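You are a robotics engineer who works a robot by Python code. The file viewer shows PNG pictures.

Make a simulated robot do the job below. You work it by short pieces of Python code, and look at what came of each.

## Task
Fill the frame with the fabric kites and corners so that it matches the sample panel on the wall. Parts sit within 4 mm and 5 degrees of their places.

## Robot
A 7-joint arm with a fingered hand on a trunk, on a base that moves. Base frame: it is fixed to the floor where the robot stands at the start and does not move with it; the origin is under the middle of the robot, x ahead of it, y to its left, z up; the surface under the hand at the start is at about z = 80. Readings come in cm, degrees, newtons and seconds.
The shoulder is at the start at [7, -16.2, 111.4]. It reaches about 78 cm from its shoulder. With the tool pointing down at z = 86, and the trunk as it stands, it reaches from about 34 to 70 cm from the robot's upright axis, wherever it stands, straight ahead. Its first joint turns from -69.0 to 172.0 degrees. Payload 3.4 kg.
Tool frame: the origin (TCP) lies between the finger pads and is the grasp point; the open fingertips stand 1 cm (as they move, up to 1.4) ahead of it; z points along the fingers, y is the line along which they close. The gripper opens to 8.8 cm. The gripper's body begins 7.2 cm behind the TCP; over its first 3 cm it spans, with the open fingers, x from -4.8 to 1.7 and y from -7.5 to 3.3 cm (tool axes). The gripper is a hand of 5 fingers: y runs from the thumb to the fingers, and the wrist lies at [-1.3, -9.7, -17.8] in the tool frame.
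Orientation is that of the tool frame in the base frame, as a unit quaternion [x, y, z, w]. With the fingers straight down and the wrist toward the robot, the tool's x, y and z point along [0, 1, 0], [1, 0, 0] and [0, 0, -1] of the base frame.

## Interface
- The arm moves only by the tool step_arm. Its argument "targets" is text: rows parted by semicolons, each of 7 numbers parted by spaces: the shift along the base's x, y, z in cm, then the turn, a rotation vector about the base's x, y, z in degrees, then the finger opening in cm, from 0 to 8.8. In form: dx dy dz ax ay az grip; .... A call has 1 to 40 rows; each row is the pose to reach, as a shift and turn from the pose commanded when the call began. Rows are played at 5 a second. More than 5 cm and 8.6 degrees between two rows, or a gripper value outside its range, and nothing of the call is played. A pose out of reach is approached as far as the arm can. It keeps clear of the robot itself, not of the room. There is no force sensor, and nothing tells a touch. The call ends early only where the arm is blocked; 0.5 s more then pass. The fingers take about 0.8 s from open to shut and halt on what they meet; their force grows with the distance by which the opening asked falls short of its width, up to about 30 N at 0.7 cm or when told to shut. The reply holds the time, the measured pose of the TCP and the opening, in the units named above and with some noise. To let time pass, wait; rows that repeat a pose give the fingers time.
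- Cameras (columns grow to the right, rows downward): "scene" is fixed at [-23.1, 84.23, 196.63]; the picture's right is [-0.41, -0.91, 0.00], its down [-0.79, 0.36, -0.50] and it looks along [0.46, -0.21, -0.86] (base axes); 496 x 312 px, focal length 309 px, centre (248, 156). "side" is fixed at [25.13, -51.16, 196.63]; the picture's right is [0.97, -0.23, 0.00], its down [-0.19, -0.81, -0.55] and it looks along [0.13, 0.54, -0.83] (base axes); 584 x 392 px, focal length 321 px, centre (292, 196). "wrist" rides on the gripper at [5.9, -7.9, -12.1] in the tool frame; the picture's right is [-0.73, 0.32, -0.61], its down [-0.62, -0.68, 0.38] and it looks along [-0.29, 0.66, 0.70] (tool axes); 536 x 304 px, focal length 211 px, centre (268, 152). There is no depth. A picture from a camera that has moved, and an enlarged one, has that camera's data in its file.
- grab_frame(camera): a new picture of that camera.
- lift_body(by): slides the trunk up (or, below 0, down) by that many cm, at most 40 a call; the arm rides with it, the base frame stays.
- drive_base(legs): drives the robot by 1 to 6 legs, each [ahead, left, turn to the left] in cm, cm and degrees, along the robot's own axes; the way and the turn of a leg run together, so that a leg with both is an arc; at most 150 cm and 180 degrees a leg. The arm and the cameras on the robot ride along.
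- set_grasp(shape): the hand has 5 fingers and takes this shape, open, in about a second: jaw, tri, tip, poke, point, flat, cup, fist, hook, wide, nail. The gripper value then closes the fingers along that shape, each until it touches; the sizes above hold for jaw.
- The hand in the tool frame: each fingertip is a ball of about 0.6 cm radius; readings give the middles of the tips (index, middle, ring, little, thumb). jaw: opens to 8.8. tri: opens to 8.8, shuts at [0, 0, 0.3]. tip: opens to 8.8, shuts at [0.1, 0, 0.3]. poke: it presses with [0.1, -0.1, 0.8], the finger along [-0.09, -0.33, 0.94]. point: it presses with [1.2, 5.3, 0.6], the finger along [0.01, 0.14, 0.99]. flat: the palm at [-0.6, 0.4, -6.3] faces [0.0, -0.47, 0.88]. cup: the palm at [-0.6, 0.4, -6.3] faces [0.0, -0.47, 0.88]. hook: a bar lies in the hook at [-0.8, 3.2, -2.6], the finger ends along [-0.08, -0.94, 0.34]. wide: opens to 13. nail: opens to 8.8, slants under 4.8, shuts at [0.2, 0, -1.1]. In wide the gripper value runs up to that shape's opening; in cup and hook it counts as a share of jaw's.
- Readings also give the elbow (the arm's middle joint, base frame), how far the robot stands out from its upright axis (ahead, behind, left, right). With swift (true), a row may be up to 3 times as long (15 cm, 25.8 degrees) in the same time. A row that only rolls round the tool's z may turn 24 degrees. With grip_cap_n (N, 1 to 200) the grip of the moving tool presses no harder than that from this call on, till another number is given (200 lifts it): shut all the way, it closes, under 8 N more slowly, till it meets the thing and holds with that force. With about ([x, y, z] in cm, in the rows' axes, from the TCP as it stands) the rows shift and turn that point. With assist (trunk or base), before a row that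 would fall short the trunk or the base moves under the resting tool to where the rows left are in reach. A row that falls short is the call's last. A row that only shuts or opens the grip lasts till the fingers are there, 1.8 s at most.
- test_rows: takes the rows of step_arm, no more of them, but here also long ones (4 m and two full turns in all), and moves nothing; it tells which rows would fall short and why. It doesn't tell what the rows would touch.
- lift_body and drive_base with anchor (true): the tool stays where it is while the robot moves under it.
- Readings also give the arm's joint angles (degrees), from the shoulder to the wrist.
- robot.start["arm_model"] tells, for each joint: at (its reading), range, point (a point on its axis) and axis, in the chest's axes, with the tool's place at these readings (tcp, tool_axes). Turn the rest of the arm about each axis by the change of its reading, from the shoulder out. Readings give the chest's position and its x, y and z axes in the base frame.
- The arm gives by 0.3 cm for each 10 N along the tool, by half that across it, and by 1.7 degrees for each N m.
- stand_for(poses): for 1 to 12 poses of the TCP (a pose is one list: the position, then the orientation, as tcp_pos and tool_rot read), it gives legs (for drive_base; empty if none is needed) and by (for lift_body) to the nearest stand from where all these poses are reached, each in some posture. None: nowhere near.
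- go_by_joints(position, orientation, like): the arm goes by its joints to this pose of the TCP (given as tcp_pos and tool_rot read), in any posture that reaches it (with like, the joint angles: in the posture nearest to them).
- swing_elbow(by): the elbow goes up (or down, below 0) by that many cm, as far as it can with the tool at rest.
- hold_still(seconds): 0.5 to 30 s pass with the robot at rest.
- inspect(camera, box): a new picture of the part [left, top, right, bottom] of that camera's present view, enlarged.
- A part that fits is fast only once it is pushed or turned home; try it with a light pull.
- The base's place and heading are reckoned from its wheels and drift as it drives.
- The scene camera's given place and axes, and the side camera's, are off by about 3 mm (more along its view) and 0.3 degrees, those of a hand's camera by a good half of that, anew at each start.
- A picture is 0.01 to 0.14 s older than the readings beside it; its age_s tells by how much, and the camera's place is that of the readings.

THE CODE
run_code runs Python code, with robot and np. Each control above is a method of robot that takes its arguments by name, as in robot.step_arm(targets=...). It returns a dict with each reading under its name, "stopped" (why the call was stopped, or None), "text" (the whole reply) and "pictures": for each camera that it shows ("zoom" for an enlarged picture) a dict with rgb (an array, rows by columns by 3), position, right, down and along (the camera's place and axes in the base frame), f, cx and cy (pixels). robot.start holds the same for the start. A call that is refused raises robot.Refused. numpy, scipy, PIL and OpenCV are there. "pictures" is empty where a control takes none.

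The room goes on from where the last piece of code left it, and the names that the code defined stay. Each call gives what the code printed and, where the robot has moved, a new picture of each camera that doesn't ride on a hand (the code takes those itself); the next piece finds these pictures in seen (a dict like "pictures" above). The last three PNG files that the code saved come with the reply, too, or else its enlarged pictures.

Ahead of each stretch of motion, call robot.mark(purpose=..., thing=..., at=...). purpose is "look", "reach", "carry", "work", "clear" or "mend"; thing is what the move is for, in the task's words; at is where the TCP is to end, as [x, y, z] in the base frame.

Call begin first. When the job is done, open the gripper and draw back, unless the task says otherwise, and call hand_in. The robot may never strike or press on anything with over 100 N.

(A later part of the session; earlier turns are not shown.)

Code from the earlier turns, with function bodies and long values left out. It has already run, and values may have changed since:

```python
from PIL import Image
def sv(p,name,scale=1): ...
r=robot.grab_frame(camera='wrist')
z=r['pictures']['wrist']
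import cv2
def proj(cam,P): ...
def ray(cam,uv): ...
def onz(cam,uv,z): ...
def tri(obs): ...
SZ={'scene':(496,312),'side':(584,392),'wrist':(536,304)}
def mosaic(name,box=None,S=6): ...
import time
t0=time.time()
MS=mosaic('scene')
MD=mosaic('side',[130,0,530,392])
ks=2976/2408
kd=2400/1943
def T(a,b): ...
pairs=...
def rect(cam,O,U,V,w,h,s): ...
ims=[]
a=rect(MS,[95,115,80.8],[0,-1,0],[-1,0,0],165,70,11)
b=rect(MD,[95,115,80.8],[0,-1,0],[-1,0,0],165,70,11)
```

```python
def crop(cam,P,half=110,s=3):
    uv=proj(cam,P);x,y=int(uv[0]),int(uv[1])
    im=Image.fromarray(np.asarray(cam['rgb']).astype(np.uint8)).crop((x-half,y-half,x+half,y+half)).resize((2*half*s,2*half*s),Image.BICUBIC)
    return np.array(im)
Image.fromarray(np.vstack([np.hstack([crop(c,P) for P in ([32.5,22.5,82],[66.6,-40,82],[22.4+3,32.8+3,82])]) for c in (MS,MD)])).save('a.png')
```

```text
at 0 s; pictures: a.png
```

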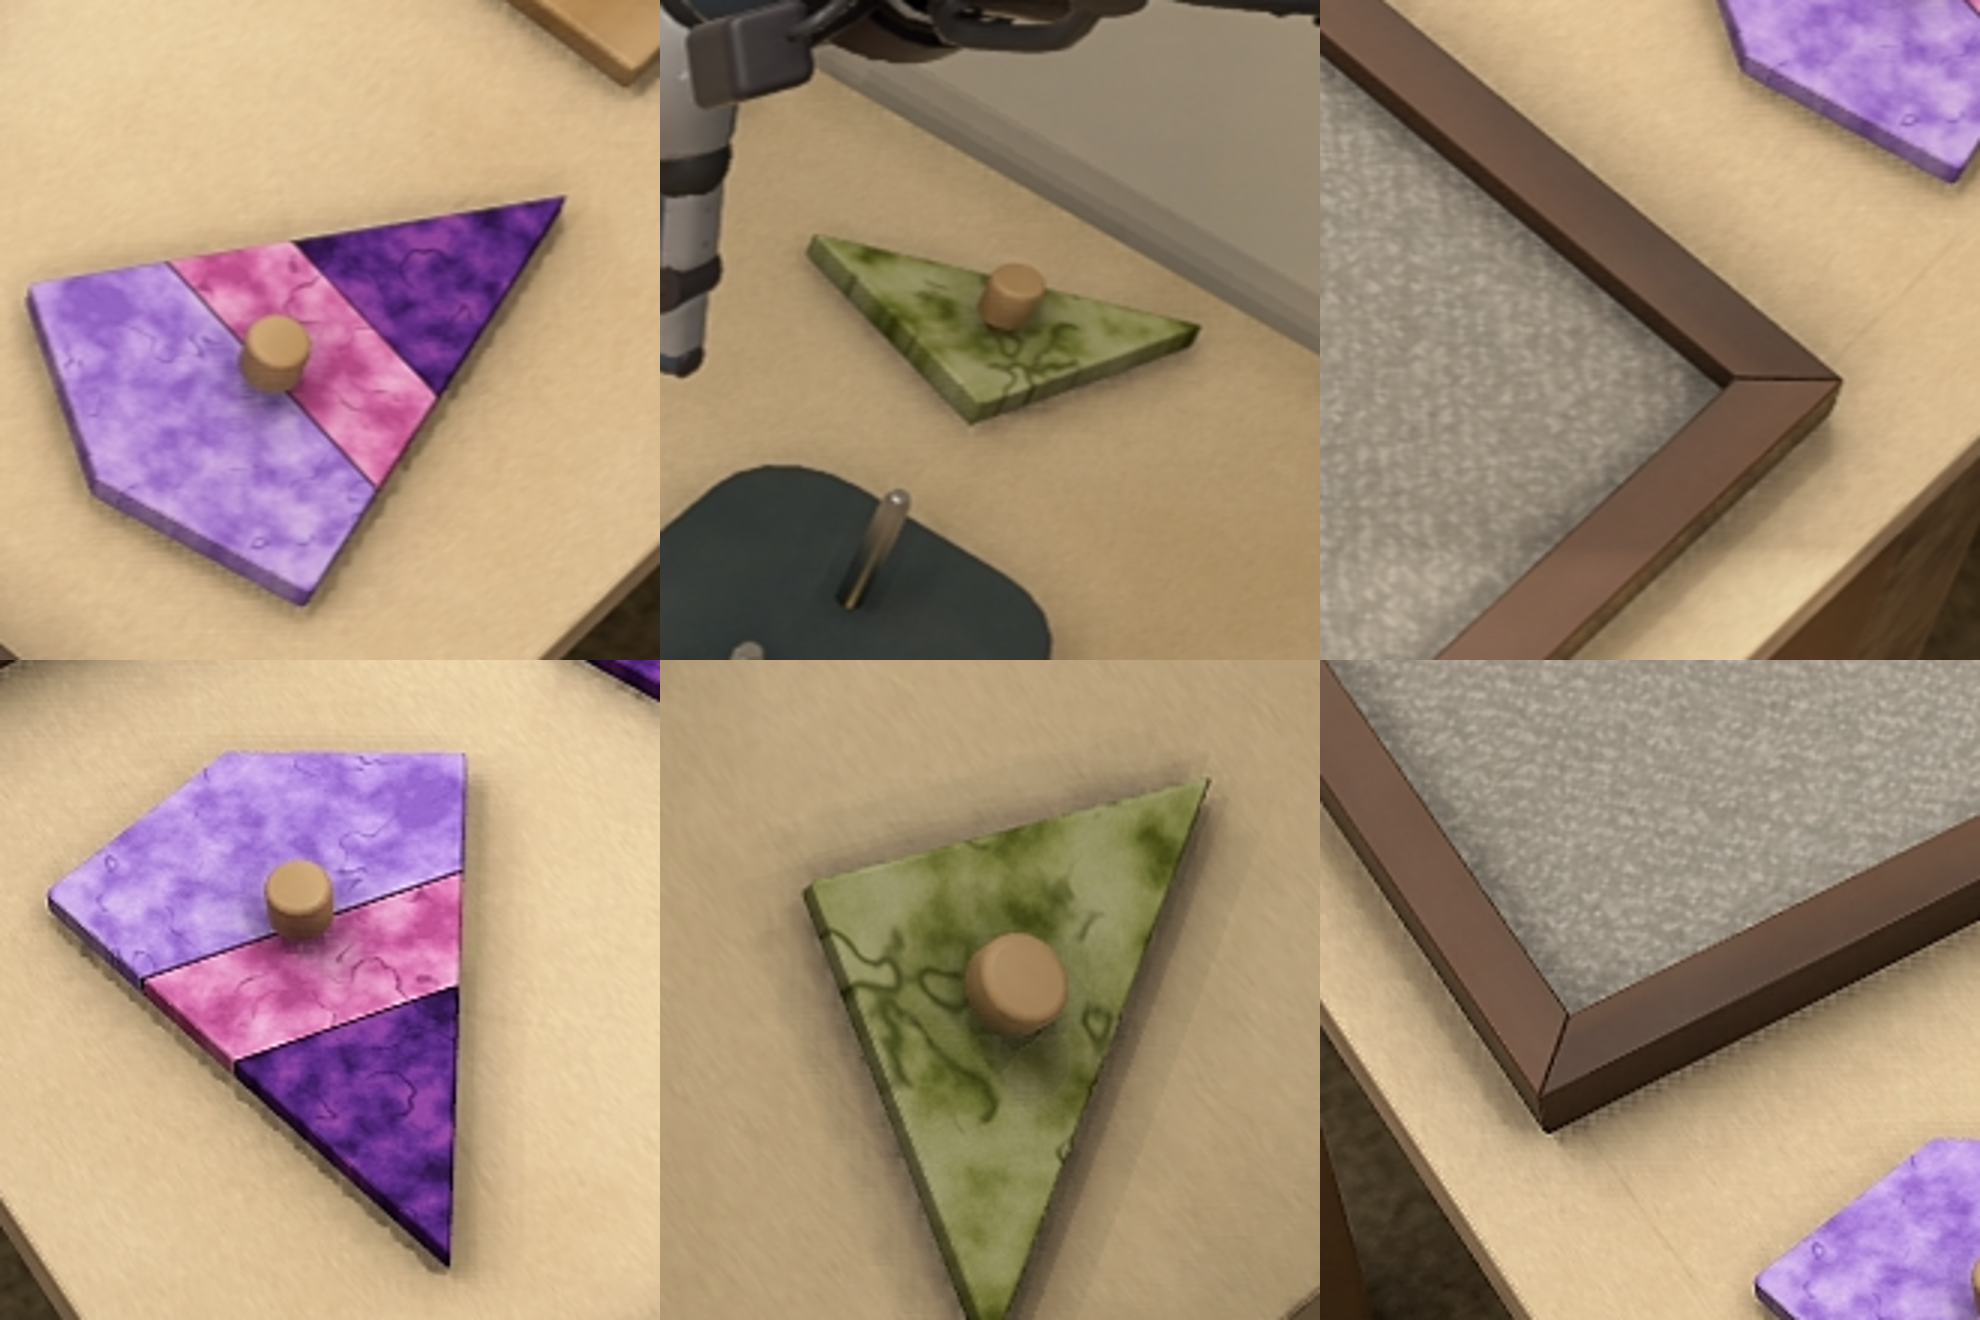

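```python
from scipy.optimize import least_squares
from scipy.spatial.transform import Rotation as Rot
from scipy.ndimage import map_coordinates, gaussian_filter, gaussian_filter1d
def Rz(a):
    c,s=np.cos(np.radians(a)),np.sin(np.radians(a));return np.array([[c,-s,0],[s,c,0],[0,0,1.]])
def R2(a): return Rz(a)[:2,:2]
def wrap(a): return (a+180)%360-180
t8=np.tan(np.pi/8);c8=np.cos(np.pi/8);s8=np.sin(np.pi/8)
def kite(a):   # origin at centroid, +x toward tip, CCW
    L=a/c8; cx=(L+a*c8)/3
    return np.array([[cx,0],[cx-a*c8,a*s8],[cx-L,0],[cx-a*c8,-a*s8]])
def corner(l):  # origin at centroid, +x toward right-angle vertex
    h=l/np.sqrt(2); return np.array([[2*h/3,0],[-h/3,h],[-h/3,-h]])
kin={'P1a':((1631,632),(1504,708)),'P2a':((1486,536),(1381,626)),'G1a':((1262,550),(1348,451)),'G2a':((703,660),(800,764)),'P2b':((639,800),(486,910)),'P1b':((741,1078),(897,960)),'G2b':((1067,874),(912,980)),'G1b':((1179,984),(1028,1097))}
cin={'pkA':((1222,419),(1155,391),(1261,371)),'grA':((890,746),(980,731),(900,824)),'pkB':((879,1134),(975,1090),(917,1227)),'grB':((1888,259),(1845,213),(1949,238))}
parts={}
for k,v in kin.items():
    p=onz(MS,np.array(v)*ks,81.6)[:,:2];d=p[0]-p[1];L=np.linalg.norm(d)
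    parts[k]=np.r_[p[0]-d*(1+c8*c8)/3,np.degrees(np.arctan2(d[1],d[0]))];print(k,parts[k].round(1),(L*c8).round(2))
for k,v in cin.items():
    p=onz(MS,np.array(v)*ks,81.6)[:,:2];c=p.mean(0);d=p[0]-c
    parts[k]=np.r_[c,np.degrees(np.arctan2(d[1],d[0]))];print(k,parts[k].round(1),np.linalg.norm(p[1:]-p[0],axis=1).round(2))
def adj(cam,d):
    c=dict(cam);R=Rot.from_rotvec(np.radians(d[3:6])).as_matrix()
    c['position']=cam['position']+d[:3]
    for n in('right','down','along'): c[n]=R@cam[n]
    return c
def prep(cam,sig=0.7):
    if 'F' not in cam:
        cam['F']=np.stack([gaussian_filter(np.asarray(cam['rgb'])[...,i].astype(np.float32),sig) for i in range(3)],0)
    return cam['F']
def profiles(cam,A,B,n,rng,t0=0.08,t1=0.92,step=0.25):
    F=prep(cam);t=np.linspace(t0,t1,n)[:,None]
    P=proj(cam,A+(B-A)*t);a,b=proj(cam,A),proj(cam,B);d=(b-a)/np.linalg.norm(b-a);nr=np.array([d[1],-d[0]])
    s=np.arange(-rng,rng+1e-6,step);Q=P[:,None,:]+s[None,:,None]*nr
    V=np.stack([map_coordinates(F[i],[Q[...,1]-.5,Q[...,0]-.5],order=1,mode='nearest') for i in range(3)],-1)
    ok=(Q[...,0]>1).all(1)&(Q[...,1]>1).all(1)&(Q[...,0]<F.shape[2]-1).all(1)&(Q[...,1]<F.shape[1]-1).all(1)
    return P,nr,s,V,ok
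def edgepts(cam,A,B,n=20,rng=4,thr=6,**kw):
    P,nr,s,V,ok=profiles(cam,A,B,n,rng,**kw)
    G=np.linalg.norm(gaussian_filter1d(V,2,axis=1,order=1),axis=2)/(s[1]-s[0])
    i=G.argmax(1);g=G.max(1);ok&=(i>0)&(i<len(s)-1)&(g>thr)
    return (P+s[i][:,None]*nr)[ok]
def linres(cam,A,B,pts):
    a,b=proj(cam,A),proj(cam,B);d=(b-a)/np.linalg.norm(b-a);return (pts-a)@np.array([d[1],-d[0]])
def place(poly,pose,z):
    return np.c_[poly@R2(pose[2]).T+pose[:2],np.full(len(poly),z)]
def facing(cam,A,B):
    d=B-A;n=np.array([d[1],-d[0],0]);return (cam['position']-A)@n>0
def drawpoly(im,cam,P,col=(255,0,0),s=1,off=(0,0),closed=True):
    uv=(proj(cam,P)-np.array(off))*s-0.5
    cv2.polylines(im,[np.round(uv*16).astype(np.int32)],closed,col,1,cv2.LINE_AA,4)
names=list(parts)
def sq(h): return np.array([[h,h],[-h,h],[-h,-h],[h,-h]],float)
# params: cams 12, zt, th, a, l, frame(x,y,ang,hin,hout,ztop), parts
x0=np.r_[np.zeros(12),80.9,0.75,13.85,8.0,32.07,53.2,19.5,14.2,16.0,1.7,np.concatenate([parts[k] for k in names])]
def model(x):
    cams=[adj(MS,x[:6]),adj(MD,x[6:12])];zt,th,a,l=x[12:16];fr=x[16:22];E=[]
    for j,k in enumerate(names):
        poly=kite(a) if k[0] in'PG' else corner(l);po=x[22+3*j:25+3*j]
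        top=place(poly,po,zt+th);bot=place(poly,po,zt)
        for i in range(len(poly)):
            i2=(i+1)%len(poly);E.append((k,top[i],top[i2],bot[i],bot[i2]))
    top=place(sq(fr[4]),fr[:3],zt+fr[5]);bot=place(sq(fr[4]),fr[:3],zt)
    for i in range(4):E.append(('fo',top[i],top[(i+1)%4],bot[i],bot[(i+1)%4]))
    top=place(sq(fr[3])[::-1],fr[:3],zt+fr[5])
    for i in range(4):E.append(('fi',top[i],top[(i+1)%4],None,None))
    return cams,E
prep(MS);prep(MD)
x=x0.copy()
for rng in(9,6,4,3):
    cams,E=model(x);obs=[]
    for ci,c in enumerate(cams):
        for ei,e in enumerate(E):
            f=facing(c,e[1],e[2])
            if f and e[3] is None: continue
            o=3 if f else 1
            p=edgepts(c,e[o],e[o+1],n=40 if e[0][0]=='f' else 16,rng=rng)
            if len(p)>3: obs.append((ci,ei,o,p))
    def res(x):
        cams,E=model(x)
        r=[linres(cams[ci],E[ei][o],E[ei][o+1],p)/np.sqrt(len(p))*2 for ci,ei,o,p in obs]
        return np.concatenate(r+[x[:12]/np.tile([.3,.3,.3,.2,.2,.2],2)*0.3])
    so=least_squares(res,x,loss='soft_l1',f_scale=0.3);x=so.x
    print(rng,np.sqrt(np.mean(so.fun**2)).round(3),x[:12].round(2),x[12:22].round(3))
XB=x.copy()
for j,k in enumerate(names):print(k,x[22+3*j:25+3*j].round(2))
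cams,E=model(x)
for ci,ei,o,p in obs:
    m=np.median(linres(cams[ci],E[ei][o],E[ei][o+1],p))
    if abs(m)>0.6:print(ci,E[ei][0],ei,o,m.round(2),len(p))
```

```text
P1a [ 32.4  24.1 -80.9] 14.02
P2a [ 46.1  30.3 -69.8] 14.02
G1a [ 61.5  33.8 120.3] 14.2
G2a [57.5 91.3 19. ] 14.05
P2b [ 51.2 112.  -70.3] 13.92
P1b [ 29.1  93.1 107.2] 13.91
G2b [ 30.   81.2 -76.2] 14.33
G1b [ 17.   76.3 -75.6] 13.91
pkA [ 77.1  37.9 170.5] [7.9  7.83]
grA [47.3 79.6 32.5] [8.05 8.01]
pkB [15.  90.6 47.4] [7.96 7.92]
grB [ 67.3 -40.8 133.4] [8.05 8.25]
9 1.084 [-0.06 -0.02 -0.13  0.04 -0.1  -0.07  0.06  0.02  0.13 -0.12  0.03 -0.  ] [81.     0.808 13.867  7.729 32.107 53.115 19.308 14.273 16.111  1.541]
6 0.74 [ 0.01  0.   -0.08  0.04 -0.02 -0.03 -0.01 -0.    0.08 -0.15 -0.04  0.04] [80.856  0.755 13.915  7.786 32.106 53.14  19.364 14.28  16.141  1.474]
4 0.484 [-0.04 -0.02 -0.13  0.03 -0.07 -0.08  0.04  0.02  0.13 -0.16  0.01  0.02] [80.893  0.833 13.896  7.753 32.088 53.082 19.317 14.281 16.113  1.558]
3 0.339 [-0.01 -0.    0.   -0.01  0.06 -0.07  0.01  0.   -0.   -0.14  0.07  0.05] [80.84   0.867 13.877  7.785 31.875 53.023 19.34  14.28  16.094  1.623]
P1a [ 32.06  23.98 -80.86]
P2a [ 45.79  30.22 -69.54]
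G1a [ 61.13  33.83 119.6 ]
G2a [57.49 91.27 19.35]
P2b [ 50.81 111.95 -68.95]
P1b [ 28.79  93.09 106.88]
G2b [ 29.78  80.83 -75.55]
G1b [ 16.66  76.2  -74.39]
pkA [ 77.01  37.99 169.65]
grA [47.11 79.51 31.78]
pkB [14.91 90.74 47.13]
grB [ 66.93 -40.91 135.16]
0 P1a 1 3 3.14 16
0 grB 41 3 2.77 16
0 grB 43 3 -0.71 16
1 P1a 0 3 -0.79 16
1 pkA 32 3 2.3 16
1 pkA 33 1 1.2 16
1 grA 35 1 -0.75 16
1 pkB 39 3 -1.2 16
at 0 s; pictures: none, as the robot has not moved
```

```python
def edgepts(cam,A,B,n=20,rng=4,thr=0.01,wl=0.25,**kw):
    P,nr,s,V,ok=profiles(cam,A,B,n,rng,**kw)
    # chroma-weighted gradient: remove most of the part along the outside colour (shadows)
    D=gaussian_filter1d(V,2,axis=1,order=1)/(s[1]-s[0])
    u=V[:,:4].mean(1) if OUTS(cam,A,B,nr)<0 else V[:,-4:].mean(1)
    u=u/np.linalg.norm(u,axis=1,keepdims=True)
    al=np.einsum('nsk,nk->ns',D,u);pe=D-al[...,None]*u[:,None,:]
    G=np.sqrt((pe**2).sum(2)+(wl*al)**2)
    i=G.argmax(1);g=G.max(1);ok&=(i>0)&(i<len(s)-1)&(g>2.0)
    return (P+s[i][:,None]*nr)[ok]
def OUTS(cam,A,B,nr):
    d=B-A;n=np.array([d[1],-d[0],0.]);n/=np.linalg.norm(n);m=(A+B)/2
    return np.sign((proj(cam,m+0.1*n)-proj(cam,m))@nr)
x=XB.copy()
for rng in(6,4,3,2.5):
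    cams,E=model(x);obs=[]
    for ci,c in enumerate(cams):
        for ei,e in enumerate(E):
            f=facing(c,e[1],e[2])
            if f and e[3] is None: continue
            o=3 if f else 1
            p=edgepts(c,e[o],e[o+1],n=40 if e[0][0]=='f' else 16,rng=rng,wl=0.15 if f else 0.6)
            if len(p)>5: obs.append((ci,ei,o,p))
    def res(x):
        cams,E=model(x)
        r=[linres(cams[ci],E[ei][o],E[ei][o+1],p)/np.sqrt(len(p))*(2 if o==1 else 1) for ci,ei,o,p in obs]
        return np.concatenate(r+[x[:12]/np.tile([.3,.3,.3,.2,.2,.2],2)*0.1])
    so=least_squares(res,x,loss='soft_l1',f_scale=0.2);x=so.x
    print(rng,np.sqrt(np.mean(so.fun**2)).round(3),x[:12].round(2),x[12:22].round(3))
XB=x.copy()
for j,k in enumerate(names):print(k,x[22+3*j:25+3*j].round(2))
cams,E=model(x)
for ci,ei,o,p in obs:
    m=np.median(linres(cams[ci],E[ei][o],E[ei][o+1],p))
    if abs(m)>0.5:print(ci,E[ei][0],ei,o,m.round(2),len(p))
def ov(cam,P,E,half=110,s=3):
    uv=proj(cam,P);off=(int(uv[0])-half,int(uv[1])-half);im=crop(cam,P,half,s).copy()
    for e in E:
        drawpoly(im,cam,np.array([e[1],e[2]]),(255,0,0),s,off,False)
        if e[3] is not None and facing(cam,e[1],e[2]): drawpoly(im,cam,np.array([e[3],e[4]]),(0,0,255),s,off,False)
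    return im
Image.fromarray(np.vstack([np.hstack([ov(c,P,E) for P in ([32.5,22.5,82],[66.6,-40,82],[49,45,82])]) for c in cams])).save('a.png')
```

```text
6 0.451 [ 0.02  0.01 -0.07 -0.02  0.05 -0.04 -0.02 -0.01  0.07 -0.18  0.01  0.06] [80.838  0.748 13.885  7.846 31.968 53.021 19.382 14.276 16.13   1.482]
4 0.308 [ 0.02  0.01  0.05  0.01  0.08 -0.03 -0.02 -0.01 -0.05 -0.13  0.03  0.05] [80.775  0.829 13.873  7.893 31.938 53.082 19.374 14.289 16.115  1.577]
3 0.21 [ 0.03  0.01  0.12  0.05  0.09 -0.   -0.03 -0.01 -0.12 -0.11  0.    0.04] [80.706  0.852 13.883  7.95  31.991 53.16  19.388 14.3   16.119  1.607]
2.5 0.164 [ 0.04  0.01  0.15  0.06  0.11  0.01 -0.04 -0.01 -0.15 -0.1   0.    0.04] [80.679  0.845 13.897  7.974 31.984 53.18  19.392 14.302 16.122  1.607]
P1a [ 32.18  24.11 -80.86]
P2a [ 45.92  30.37 -69.57]
G1a [ 61.29  33.99 119.6 ]
G2a [57.64 91.54 19.34]
P2b [ 50.95 112.26 -68.83]
P1b [ 28.87  93.31 106.95]
G2b [ 29.88  81.05 -75.55]
G1b [ 16.74  76.4  -74.26]
pkA [ 77.04  37.99 169.64]
grA [47.25 79.73 31.85]
pkB [14.93 90.91 47.13]
grB [ 67.08 -40.75 135.02]
0 P1a 1 3 1.53 16
0 P2b 18 3 1.3 16
0 G1b 31 3 1.28 16
0 pkB 39 3 1.69 16
0 grB 41 3 -1.27 16
1 G2b 24 3 -0.63 16
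1 G1b 28 3 1.13 16
at 0 s; pictures: a.png
```

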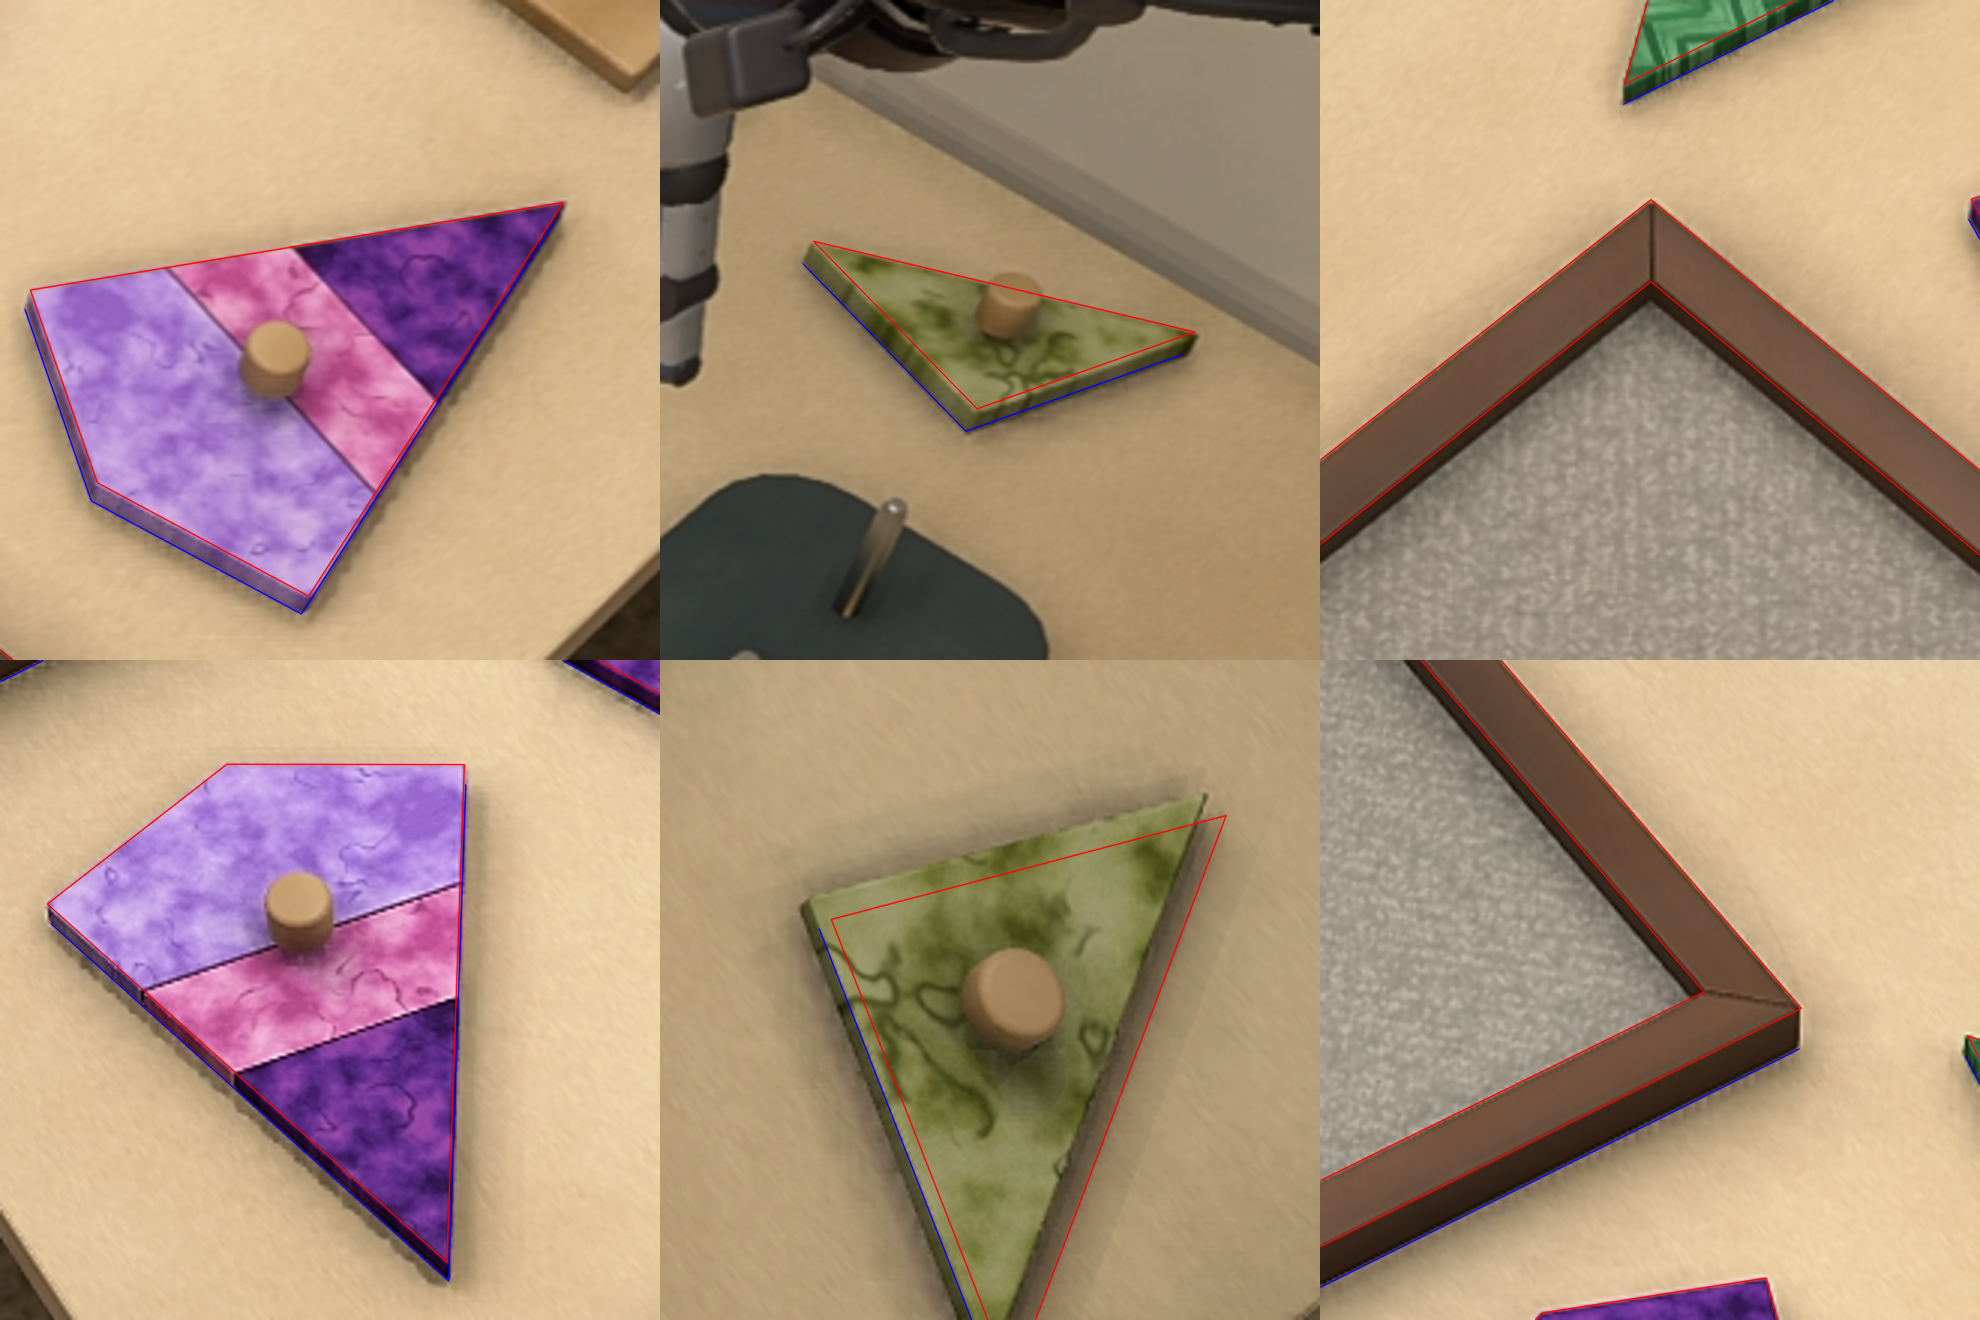

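```python
uv=proj(cams[1],[66.6,-40,82]);off=np.array([int(uv[0])-110,int(uv[1])-110])
man=[(0,off+(np.array([808,898])-660)/3),(2,off+(np.array([1205,793])-660)/3)]
x=XB.copy();j=names.index('grB')
for it,rng in enumerate((3,5,4,3,2.5,2.5)):
    cams,E=model(x);obs=[]
    for ci,c in enumerate(cams):
        for ei,e in enumerate(E):
            f=facing(c,e[1],e[2])
            if f and e[3] is None: continue
            if it==0 and ci==1 and e[0]=='grB':continue
            o=3 if f else 1
            p=edgepts(c,e[o],e[o+1],n=40 if e[0][0]=='f' else 16,rng=rng,wl=0.15 if f else 0.6)
            if len(p)>5: obs.append((ci,ei,o,p))
    def res(x):
        cams,E=model(x)
        r=[linres(cams[ci],E[ei][o],E[ei][o+1],p)/np.sqrt(len(p))*(2 if o==1 else 1) for ci,ei,o,p in obs]
        if it==0:
            top=place(corner(x[15]),x[22+3*j:25+3*j],x[12]+x[13])
            r+=[(proj(cams[1],top[i])-u)*5 for i,u in man]
        return np.concatenate(r+[x[:12]/np.tile([.3,.3,.3,.2,.2,.2],2)*0.1])
    so=least_squares(res,x,loss='soft_l1' if it else 'linear',f_scale=0.2);x=so.x
    print(rng,np.sqrt(np.mean(so.fun**2)).round(3),x[:12].round(2),x[12:22].round(3))
XB=x.copy()
for j,k in enumerate(names):print(k,x[22+3*j:25+3*j].round(2))
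cams,E=model(x)
for ci,ei,o,p in obs:
    m=np.median(linres(cams[ci],E[ei][o],E[ei][o+1],p))
    if abs(m)>0.5:print(ci,E[ei][0],ei,o,m.round(2),len(p))
Image.fromarray(np.vstack([np.hstack([ov(c,P,E) for P in ([51,111,82],[66.6,-40,82],[77,38,82])]) for c in cams])).save('a.png')
```

```text
3 0.186 [ 0.06  0.02  0.24  0.32  0.09  0.08 -0.06 -0.02 -0.24 -0.09 -0.12 -0.  ] [80.121  0.826 13.956  8.076 32.331 53.641 19.4   14.362 16.193  1.606]
5 0.328 [ 0.05  0.02  0.08  0.27  0.02  0.07 -0.05 -0.02 -0.08 -0.14 -0.14 -0.01] [80.154  0.861 13.908  7.935 32.398 53.564 19.394 14.359 16.18   1.638]
4 0.268 [ 0.06  0.02  0.12  0.28  0.04  0.08 -0.06 -0.02 -0.12 -0.12 -0.14 -0.01] [80.124  0.878 13.922  7.916 32.382 53.582 19.4   14.363 16.177  1.66 ]
3 0.207 [ 0.06  0.02  0.13  0.27  0.06  0.07 -0.06 -0.02 -0.13 -0.12 -0.12 -0.  ] [80.135  0.869 13.933  7.952 32.34  53.568 19.398 14.36  16.176  1.654]
2.5 0.157 [ 0.06  0.02  0.18  0.29  0.08  0.07 -0.06 -0.02 -0.18 -0.11 -0.12 -0.  ] [80.109  0.851 13.958  8.018 32.317 53.587 19.399 14.362 16.182  1.642]
2.5 0.15 [ 0.06  0.02  0.18  0.29  0.08  0.07 -0.06 -0.02 -0.18 -0.12 -0.12 -0.  ] [80.102  0.845 13.962  8.027 32.316 53.591 19.395 14.362 16.184  1.638]
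P1a [ 32.5   24.42 -80.9 ]
P2a [ 46.3   30.71 -69.57]
G1a [ 61.74  34.38 119.58]
G2a [58.15 92.16 19.42]
P2b [ 51.45 113.02 -68.87]
P1b [ 29.23  93.91 106.93]
G2b [ 30.23  81.58 -75.59]
G1b [ 17.02  76.89 -74.27]
pkA [ 77.58  38.37 169.57]
grA [47.68 80.27 31.93]
pkB [15.21 91.47 47.18]
grB [ 67.31 -40.31 134.94]
0 P1a 1 3 1.51 16
0 P1a 3 3 0.74 16
0 P2b 18 3 1.27 16
0 G1b 31 3 1.25 16
0 pkB 39 3 1.57 16
1 G2b 24 3 -0.51 16
1 G1b 28 3 1.24 16
1 grA 35 1 -0.52 16
at 0 s; pictures: a.png
```

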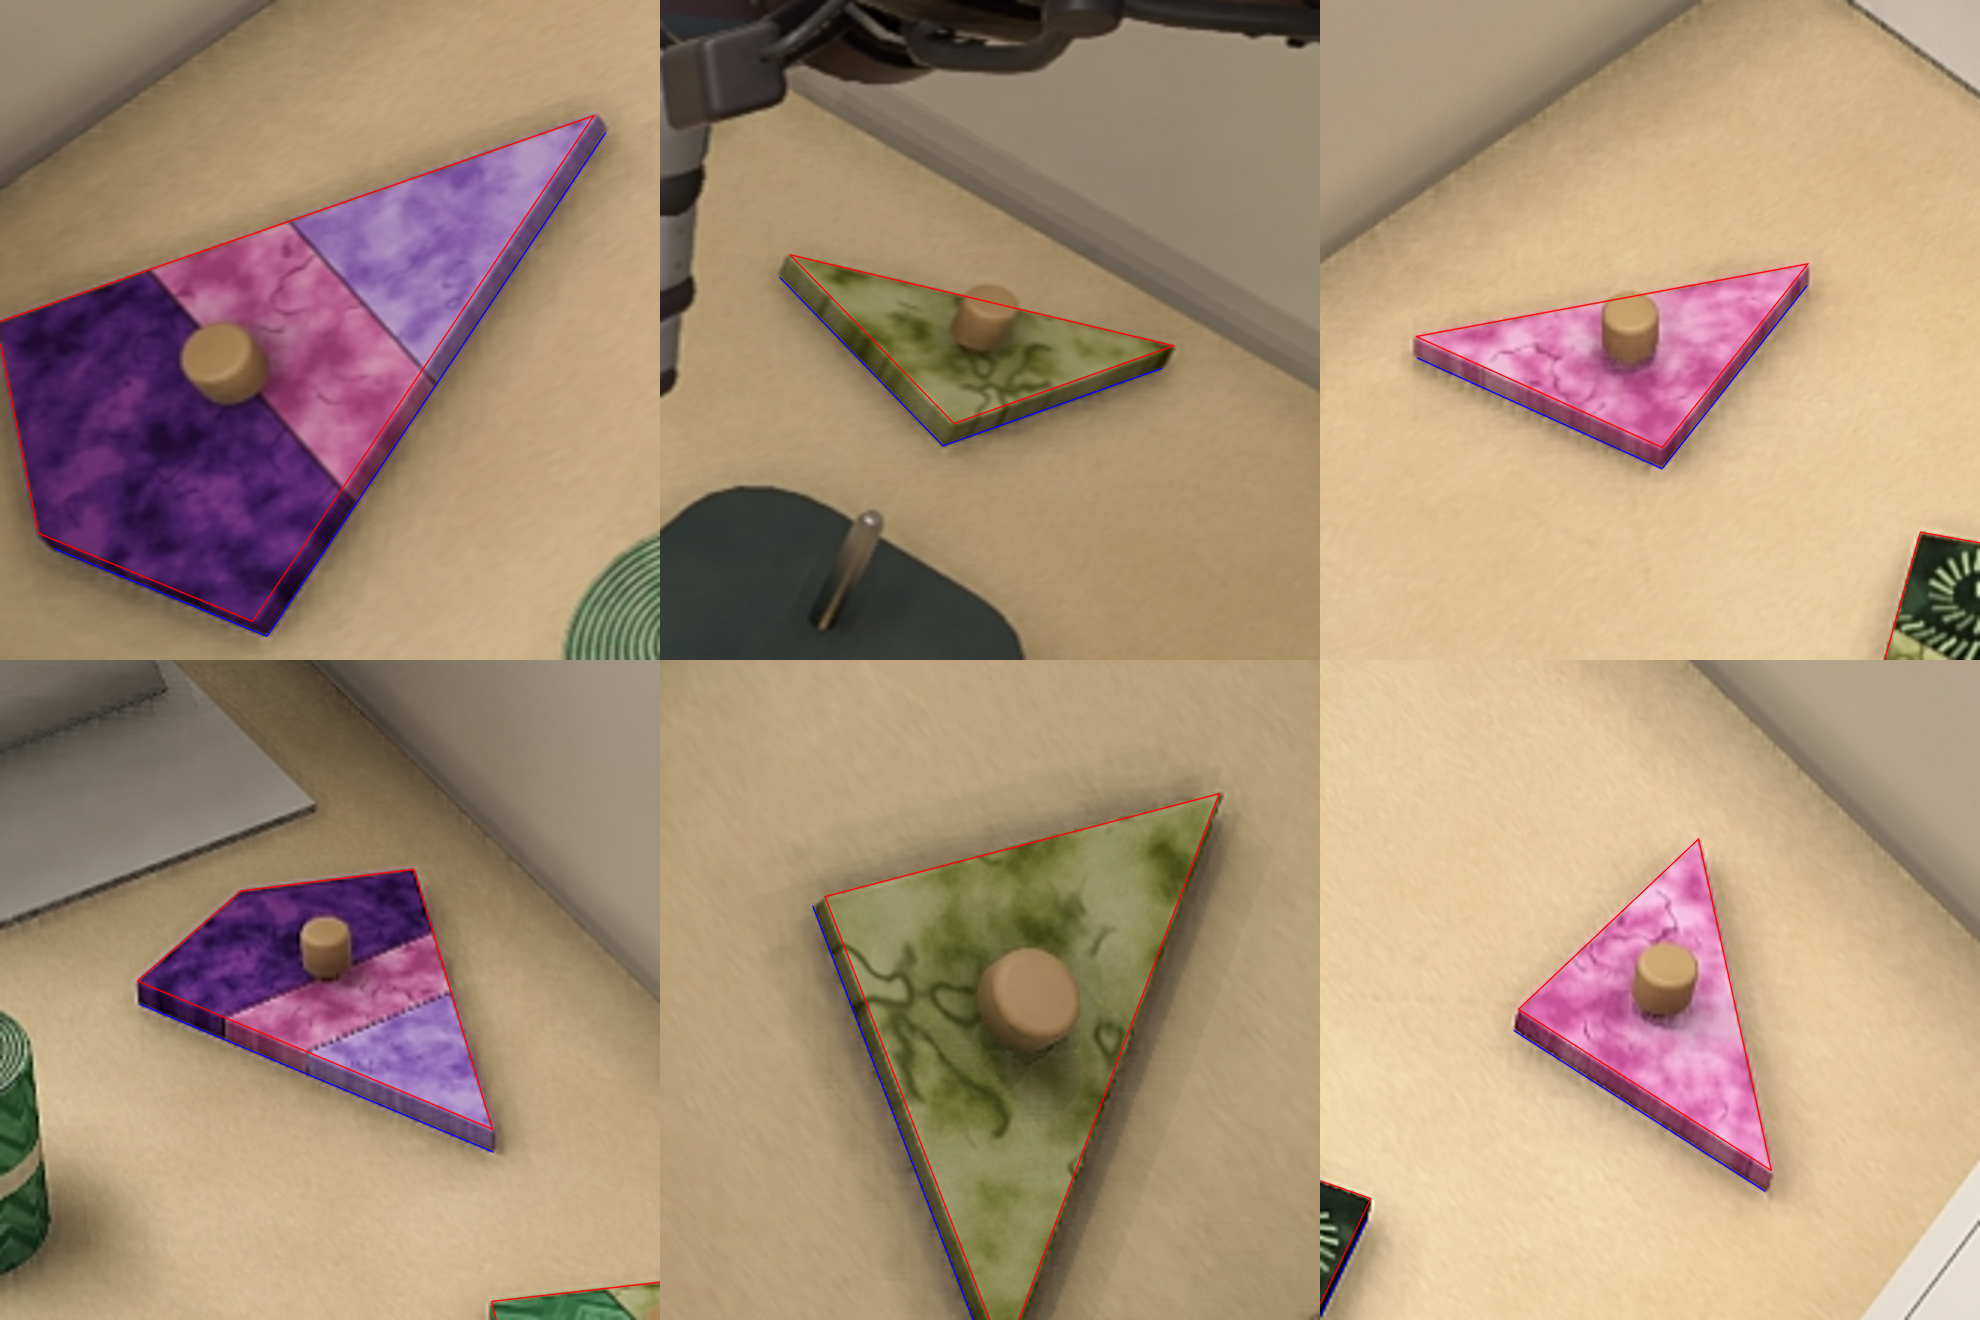

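```python
CS,CD=cams
ZT,TH,KA,CL=XB[12:16];FR=XB[16:22].copy()
PP={k:XB[22+3*j:25+3*j].copy() for j,k in enumerate(names)}
TA=FR[2]
def uvw(P):
    P=np.asarray(P,float);return np.r_[R2(-TA)@P[:2],P[2:]]
for k in names:print(k,uvw(PP[k][:2]).round(1),round(wrap(PP[k][2]-TA),1))
print('frame',uvw(FR[:2]))
for p in[(1762,703),(1478,983),(1100,1368)]:print('leg S',uvw(onz(CS,np.array(p)*ks,0)).round(1))
for p in[(728,1380),(482,982),(301,695),(1060,1885)]:print('leg D',uvw(onz(CD,np.array(p)*kd,0)).round(1))
for p in[(2090,312),(835,1513),(1400,985),(700,660),(1660,65),(400,880)]:print('tab S',uvw(onz(CS,np.array(p)*ks,ZT)).round(1))
for p in[(66,247),(1835,1375),(1160,1900)]:print('tab D',uvw(onz(CD,np.array(p)*kd,ZT)).round(1))
def T(a,b): return tri([(CS,np.array(a)*ks),(CD,np.array(b)*kd)])
for n,a,b in[('coneP',(1688,220),(1255,1191)),('cardR TL',(1308,98),(1297,653)),('cardR BL',(1397,386),(1096,925)),('cardR BR',(1646,200),(1436,1296)),('cardL TR',(280,787),(632,83)),('cardL BR',(541,1062),(543,337)),('roll',(664,940),(576,355)),('rod',(1561,364),(972,933)),('orange',(1593,481),(878,1020)),('panel BL',(790,540),(900,408)),('panelBR',(1060,362),(1090,585)),('chestTL',(2060,530),(327,921)),('chestTLb',(2207,697),(92,962)),('pin',(1868,285),(1181,1474)),('box',(1742,64),(1684,1447))]:
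    P,e=T(a,b);print(n,uvw(P).round(1),P.round(1),np.round(e,2))
print('coneG',uvw(onz(CD,np.array([1381,1335])*kd,92.5)))
print('rod2',uvw(onz(CS,np.array([1594,415])*ks,81.5)))
# frame floor height: inner wall's bottom edge
for ci,c in enumerate(cams):
    for i in range(4):
        top=place(sq(FR[3])[::-1],FR[:3],ZT+FR[5])
        A,B=top[i],top[(i+1)%4]
        if not facing(c,A,B):continue
        zs=np.arange(-0.3,2.2,0.02);vals=[]
        for dz in zs:
            P=A+(B-A)*np.linspace(.1,.9,200)[:,None]-[0,0,dz];uv=proj(c,P)-.5
            vals.append(map_coordinates(c['F'][1],[uv[:,1],uv[:,0]],order=1).mean())
        g=np.gradient(vals);print(ci,i,'floor depth',zs[np.argmax(g)].round(2),'top',zs[np.argmin(g)].round(2))
def drawknob(im,cam,xy,z0,h,r,s,off):
    t=np.linspace(0,2*np.pi,40,endpoint=False)
    for z,col in((z0,(0,0,255)),(z0+h,(255,0,0))):
        drawpoly(im,cam,np.c_[xy[0]+r*np.cos(t),xy[1]+r*np.sin(t),np.full(40,z)],col,s,off)
rows=[]
for c in cams:
    r_=[]
    for k in('P1a','P2b','grB','pkB'):
        P=np.r_[PP[k][:2],82];uv=proj(c,P);off=(int(uv[0])-30,int(uv[1])-30);im=crop(c,P,30,8).copy();drawknob(im,c,PP[k][:2],ZT+TH,1.6,0.8,8,off);r_.append(im)
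    rows.append(np.hstack(r_))
Image.fromarray(np.vstack(rows)).save('a.png')
```

```text
P1a [38.8 12.2] -100.3
P2a [53.9 13.6] -89.0
G1a [69.6 11.9] 100.2
G2a [85.5 67.6] 0.0
P2b [86.1 89.5] -88.3
P1b [58.8 78.9] 87.5
G2b [55.6 66.9] -95.0
G1b [41.6 66.9] -93.7
pkA [85.9 10.4] 150.2
grA [71.6 59.9] 12.5
pkB [44.7 81.2] 27.8
grB [ 50.1 -60.4] 115.5
frame [48.27813692 39.81798842]
leg S [ 36.4 -59.6   0. ]
leg S [36.4  6.7  0. ]
leg S [35.3 78.1  0. ]
leg D [35.8  1.8  0. ]
leg D [36.4 73.   0. ]
leg D [ 36.5 141.4  -0. ]
leg D [ 37.  -64.9   0. ]
tab S [ 29.3 -66.5  80.1]
tab S [ 29.2 101.4  80.1]
tab S [28.5 44.2 80.1]
tab S [95.5 67.6 80.1]
tab S [ 87.4 -66.7  80.1]
tab S [94.4 99.2 80.1]
tab D [ 29.5 148.8  80.1]
tab D [ 94.9 -67.1  80.1]
tab D [ 29.5 -65.6  80.1]
coneP [ 62.3 -34.2  91.2] [ 70.1 -11.6  91.2] [0.03 0.03]
cardR TL [ 88.6  -4.3 106.7] [ 85.   25.3 106.7] [0.05 0.05]
cardR BL [73.7 -4.4 80.4] [71.  20.3 80.4] [0.01 0.01]
cardR BR [ 73.7 -46.2  80.1] [ 84.9 -19.1  80.1] [0.17 0.17]
cardL TR [ 86.6  98.9 106.6] [ 48.8 122.  106.6] [0.05 0.05]
cardL BR [71.8 99.  80.5] [ 34.8 117.2  80.5] [0.15 0.15]
roll [70.1 86.  86.6] [ 37.6 104.4  86.6] [0.03 0.03]
rod [56.7 -6.2 94.6] [55.6 13.  94.6] [0.03 0.03]
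orange [49.3 -4.6 85.8] [48.  12.  85.8] [0.01 0.01]
panel BL [93.7 55.9 89.1] [69.9 83.8 89.1] [0.13 0.13]
panelBR [93.8 23.7 88.9] [80.6 53.5 88.9] [0.06 0.06]
chestTL [ 12.6   3.7 118.7] [ 10.6   7.7 118.7] [0.1 0.1]
chestTLb [ -0.4   8.6 118.5] [ -3.3   8.  118.5] [0.06 0.06]
pin [ 46.3 -46.4  85.4] [ 59.1 -28.4  85.4] [0.02 0.02]
box [ 76.1 -64.   87.4] [ 93.  -35.1  87.4] [0.09 0.09]
coneG [ 61.53208736 -47.27578957  92.5       ]
rod2 [ 56.39622317 -15.08535062  81.5       ]
0 0 floor depth 0.86 top -0.1
0 3 floor depth 0.86 top -0.08
1 2 floor depth 0.84 top -0.06
1 3 floor depth 0.84 top -0.1
at 0 s; pictures: a.png
```

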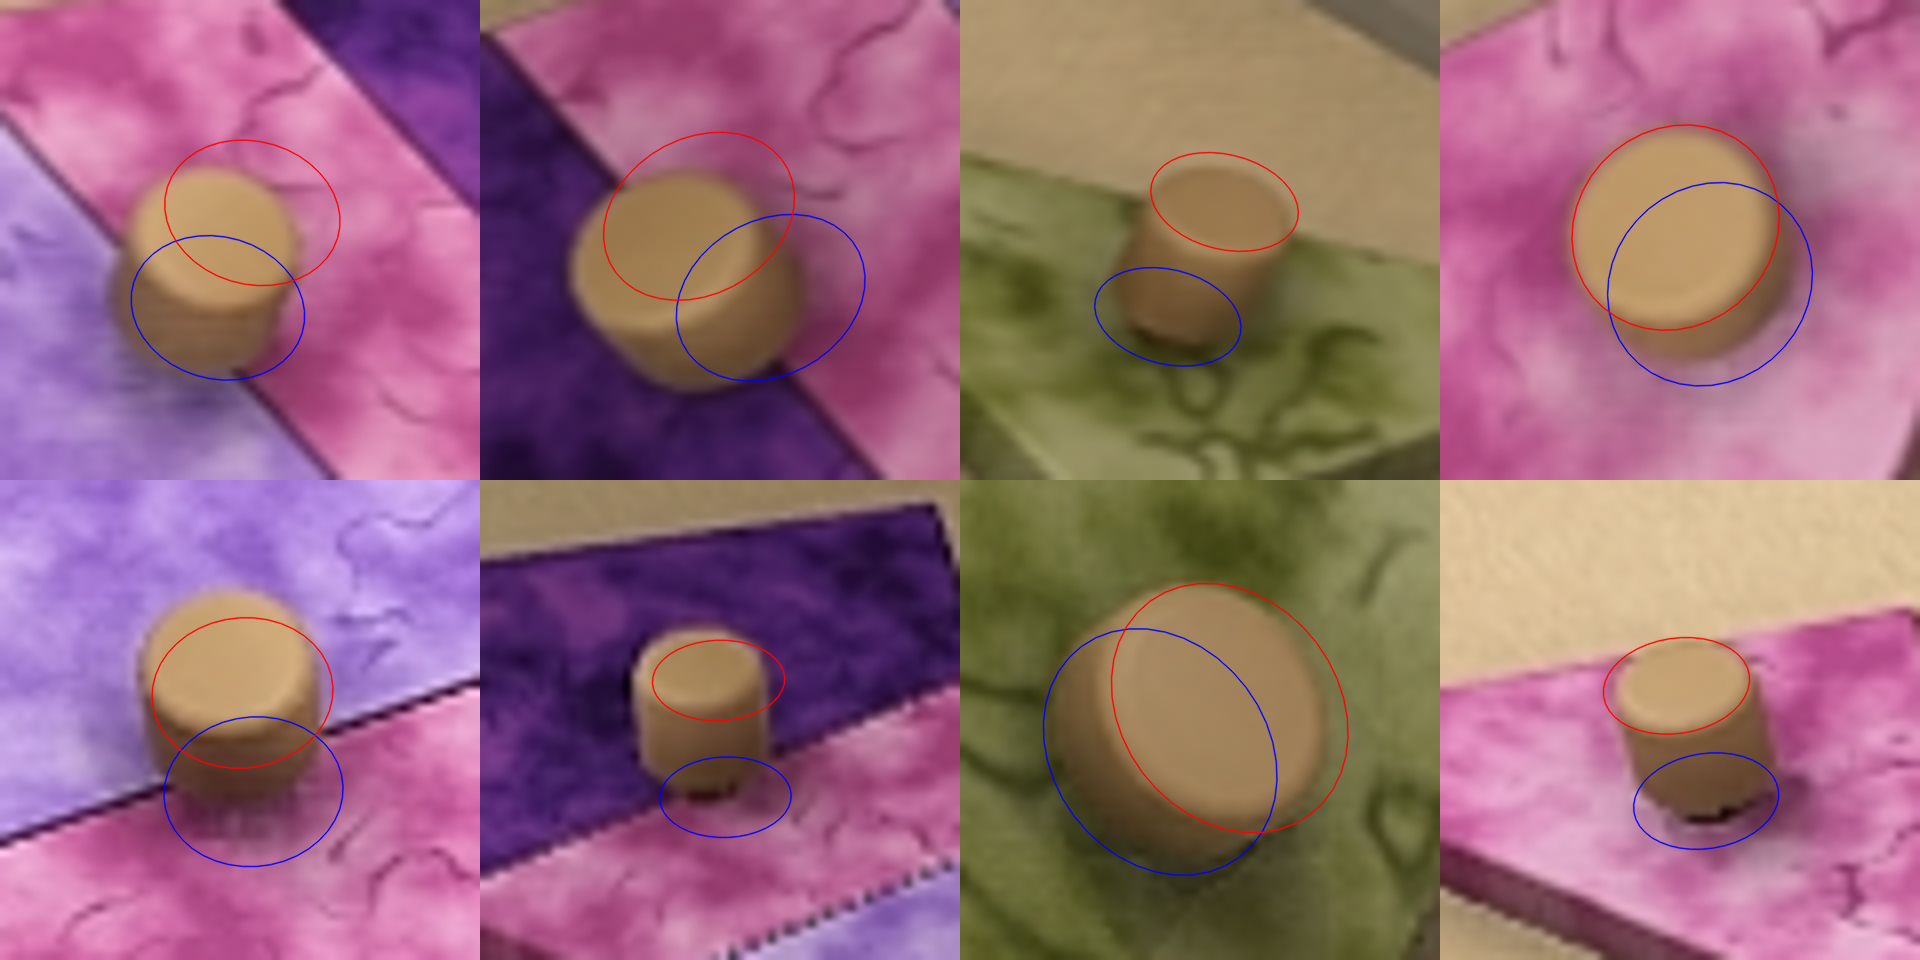

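```python
AM=robot.start['arm_model']
q0=np.array(AM['at']);QR=np.array(AM['range']);PT=np.array(AM['point']);AX=np.array(AM['axis']);AX/=np.linalg.norm(AX,axis=1,keepdims=True)
TCP0=np.array(AM['tcp']);TR0=Rot.from_matrix(np.array(AM['tool_axes']).T).as_matrix()
print(TR0.round(3))
def skew(a):return np.array([[0,-a[2],a[1]],[a[2],0,-a[0]],[-a[1],a[0],0]])
KK=[skew(a) for a in AX];KK2=[k@k for k in KK]
def fkb(Q):
    N=len(Q);R=np.tile(np.eye(3),(N,1,1));t=np.zeros((N,3));ps=[];as_=[]
    for i in range(7):
        ps.append(R@PT[i]+t);as_.append(R@AX[i])
        d=np.radians(Q[:,i]-q0[i])[:,None,None];Ri=np.eye(3)+np.sin(d)*KK[i]+(1-np.cos(d))*KK2[i]
        t=t+np.einsum('nij,nj->ni',R,PT[i]-Ri@PT[i]);R=R@Ri
    return R@TCP0+t,R@TR0,np.stack(ps,1),np.stack(as_,1)
def Rtool(yaw): return Rz(yaw)@np.array([[0,1,0],[1,0,0],[0,0,-1.]])
def ikb(P,Rg,Q,it=60,marg=2,k0=0.0):
    Q=Q.copy();lo=QR[:,0]+marg;hi=QR[:,1]-marg
    for _ in range(it):
        p,R,ps,ax=fkb(Q)
        e=np.c_[P-p,Rot.from_matrix(Rg@R.transpose(0,2,1)).as_rotvec()*20]
        J=np.concatenate([np.cross(ax,p[:,None]-ps),ax*20],2).transpose(0,2,1)
        W=np.ones_like(Q)
        for _2 in range(2):
            Jw=J*W[:,None,:];dq=np.einsum('nji,nj->ni',Jw,np.linalg.solve(Jw@Jw.transpose(0,2,1)+1.0*np.eye(6),e[...,None])[...,0])
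            W=np.where(((Q>=hi-1e-6)&(dq>0))|((Q<=lo+1e-6)&(dq<0)),0,W)
        dq=np.degrees(dq);dq/=np.maximum(1,np.abs(dq).max(1,keepdims=True)/15)
        Q=np.clip(Q+dq,lo,hi)
    p,R,ps,ax=fkb(Q)
    err=np.linalg.norm(np.c_[P-p,Rot.from_matrix(Rg@R.transpose(0,2,1)).as_rotvec()*20],axis=1)
    return Q,err,ps
# yaw ranges reachable continuously from the start posture
def yawrange(Pc):
    N=len(Pc);Q=np.tile(q0,(N,1));Pc=np.array(Pc,float)
    y0=np.degrees(np.arctan2(Pc[:,1]+16,Pc[:,0]-7))
    for s in np.linspace(0.2,1,5):
        Q,err,_=ikb(TCP0+(Pc-TCP0)*s,np.array([Rtool(y*s) for y in y0]),Q,15)
    out=[]
    for sg in(-1,1):
        Qq=Q.copy();ok=np.ones(N,bool);best=np.full(N,np.nan)
        for d in range(0,200,5):
            Qq,e,_=ikb(Pc,np.array([Rtool(y+sg*d) for y in y0]),Qq,12);ok&=e<0.2;best[ok]=(y0+sg*d)[ok]
        out.append(best)
    return np.array(out).T
xs=[20,30,40,50,60,70];ys=[50,35,20,5,-10,-25,-40,-55]
for hz in(111.4,121.4,131.4):
    Pc=[[x,y,84-hz] for x in xs for y in ys];o=yawrange(Pc).reshape(len(xs),len(ys),2)
    print('chest z',hz,' y:',ys)
    for i,x in enumerate(xs):print(x,' '.join('%5.0f..%4.0f'%tuple(v) for v in o[i]))
def ony(cam,uv,y):
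    d=ray(cam,uv);return cam['position']+d*(y-cam['position'][1])/d[1]
for p in[(1938,692),(2066,843),(1710,1165),(1775,1265),(1985,935),(2075,1055)]:print(ony(CS,np.array(p)*ks,8).round(1))
Image.fromarray(np.hstack([crop(CS,P,35,8) for P in([70,77,116],[75,57,94])]+[crop(CD,P,35,8) for P in([77,57,116],[74,66,98])])).save('a.png')
```

```text
[[-0.     1.     0.001]
 [ 1.     0.    -0.002]
 [-0.002  0.001 -1.   ]]
chest z 111.4  y: [50, 35, 20, 5, -10, -25, -40, -55]
20   nan.. nan   nan.. nan    55.. 120   nan.. nan   nan.. nan   nan.. nan   nan.. nan  -232..  78
30   nan.. nan   nan.. nan    17.. 102   nan.. nan   nan.. nan   nan.. nan  -241.. 104  -189.. -19
40   nan.. nan   nan.. nan    -8..  82  -103..  82  -185..  65   -40..  35   -66..   9  -110.. -15
50   nan.. nan   nan.. nan   -15..  65   -74..  61   -97..  53  -102..  28  -104..   6  -122.. -17
60   nan.. nan   nan.. nan     4..  44   -58..  47   -84..  36   -95..  20  -104..   1   -61.. -36
70   nan.. nan   nan.. nan   nan.. nan   nan.. nan   -45..  15   -53..   2   nan.. nan   nan.. nan
chest z 121.4  y: [50, 35, 20, 5, -10, -25, -40, -55]
20   nan.. nan   nan.. nan    50.. 125   nan.. nan   nan.. nan   nan.. nan   nan.. nan   -92..  58
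30   nan.. nan   nan.. nan    22.. 112   nan.. nan   nan.. nan   nan.. nan   nan.. nan  -174..  31
40   nan.. nan   nan.. nan    -3..  82  -103..  87   nan.. nan   nan.. nan  -161..  14  -150.. -15
50   nan.. nan   nan.. nan   -15..  65   -74..  66  -112..  53  -127..  33  -129..   6  -107.. -22
60   nan.. nan   nan.. nan   nan.. nan   -48..  42   -84..  36  -100..  20   -89..  -4   nan.. nan
70   nan.. nan   nan.. nan   nan.. nan   nan.. nan   -15..   5   nan.. nan   nan.. nan   nan.. nan
chest z 131.4  y: [50, 35, 20, 5, -10, -25, -40, -55]
20   nan.. nan   nan.. nan   nan.. nan   nan.. nan   nan.. nan   nan.. nan   nan.. nan   nan.. nan
30   nan.. nan   nan.. nan   nan.. nan   nan.. nan   nan.. nan   nan.. nan   nan.. nan  -174..  41
40   nan.. nan   nan.. nan   -13..  77   nan.. nan   nan.. nan   nan.. nan   nan.. nan  -130..  15
50   nan.. nan   nan.. nan     5..  55   -69..  71   nan.. nan   nan.. nan  -119..  46   -72.. -37
60   nan.. nan   nan.. nan   nan.. nan   -18..  32   -59..  26   -70..  10   -49.. -19   nan.. nan
70   nan.. nan   nan.. nan   nan.. nan   nan.. nan   nan.. nan   nan.. nan   nan.. nan   nan.. nan
[10.4  8.  99.6]
[-4.   8.  99.9]
[-3.7  8.  11.4]
[-16.9   8.   12.2]
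[-5.   8.  85.3]
[-15.8   8.   85.1]
at 0 s; pictures: none, as the robot has not moved
```

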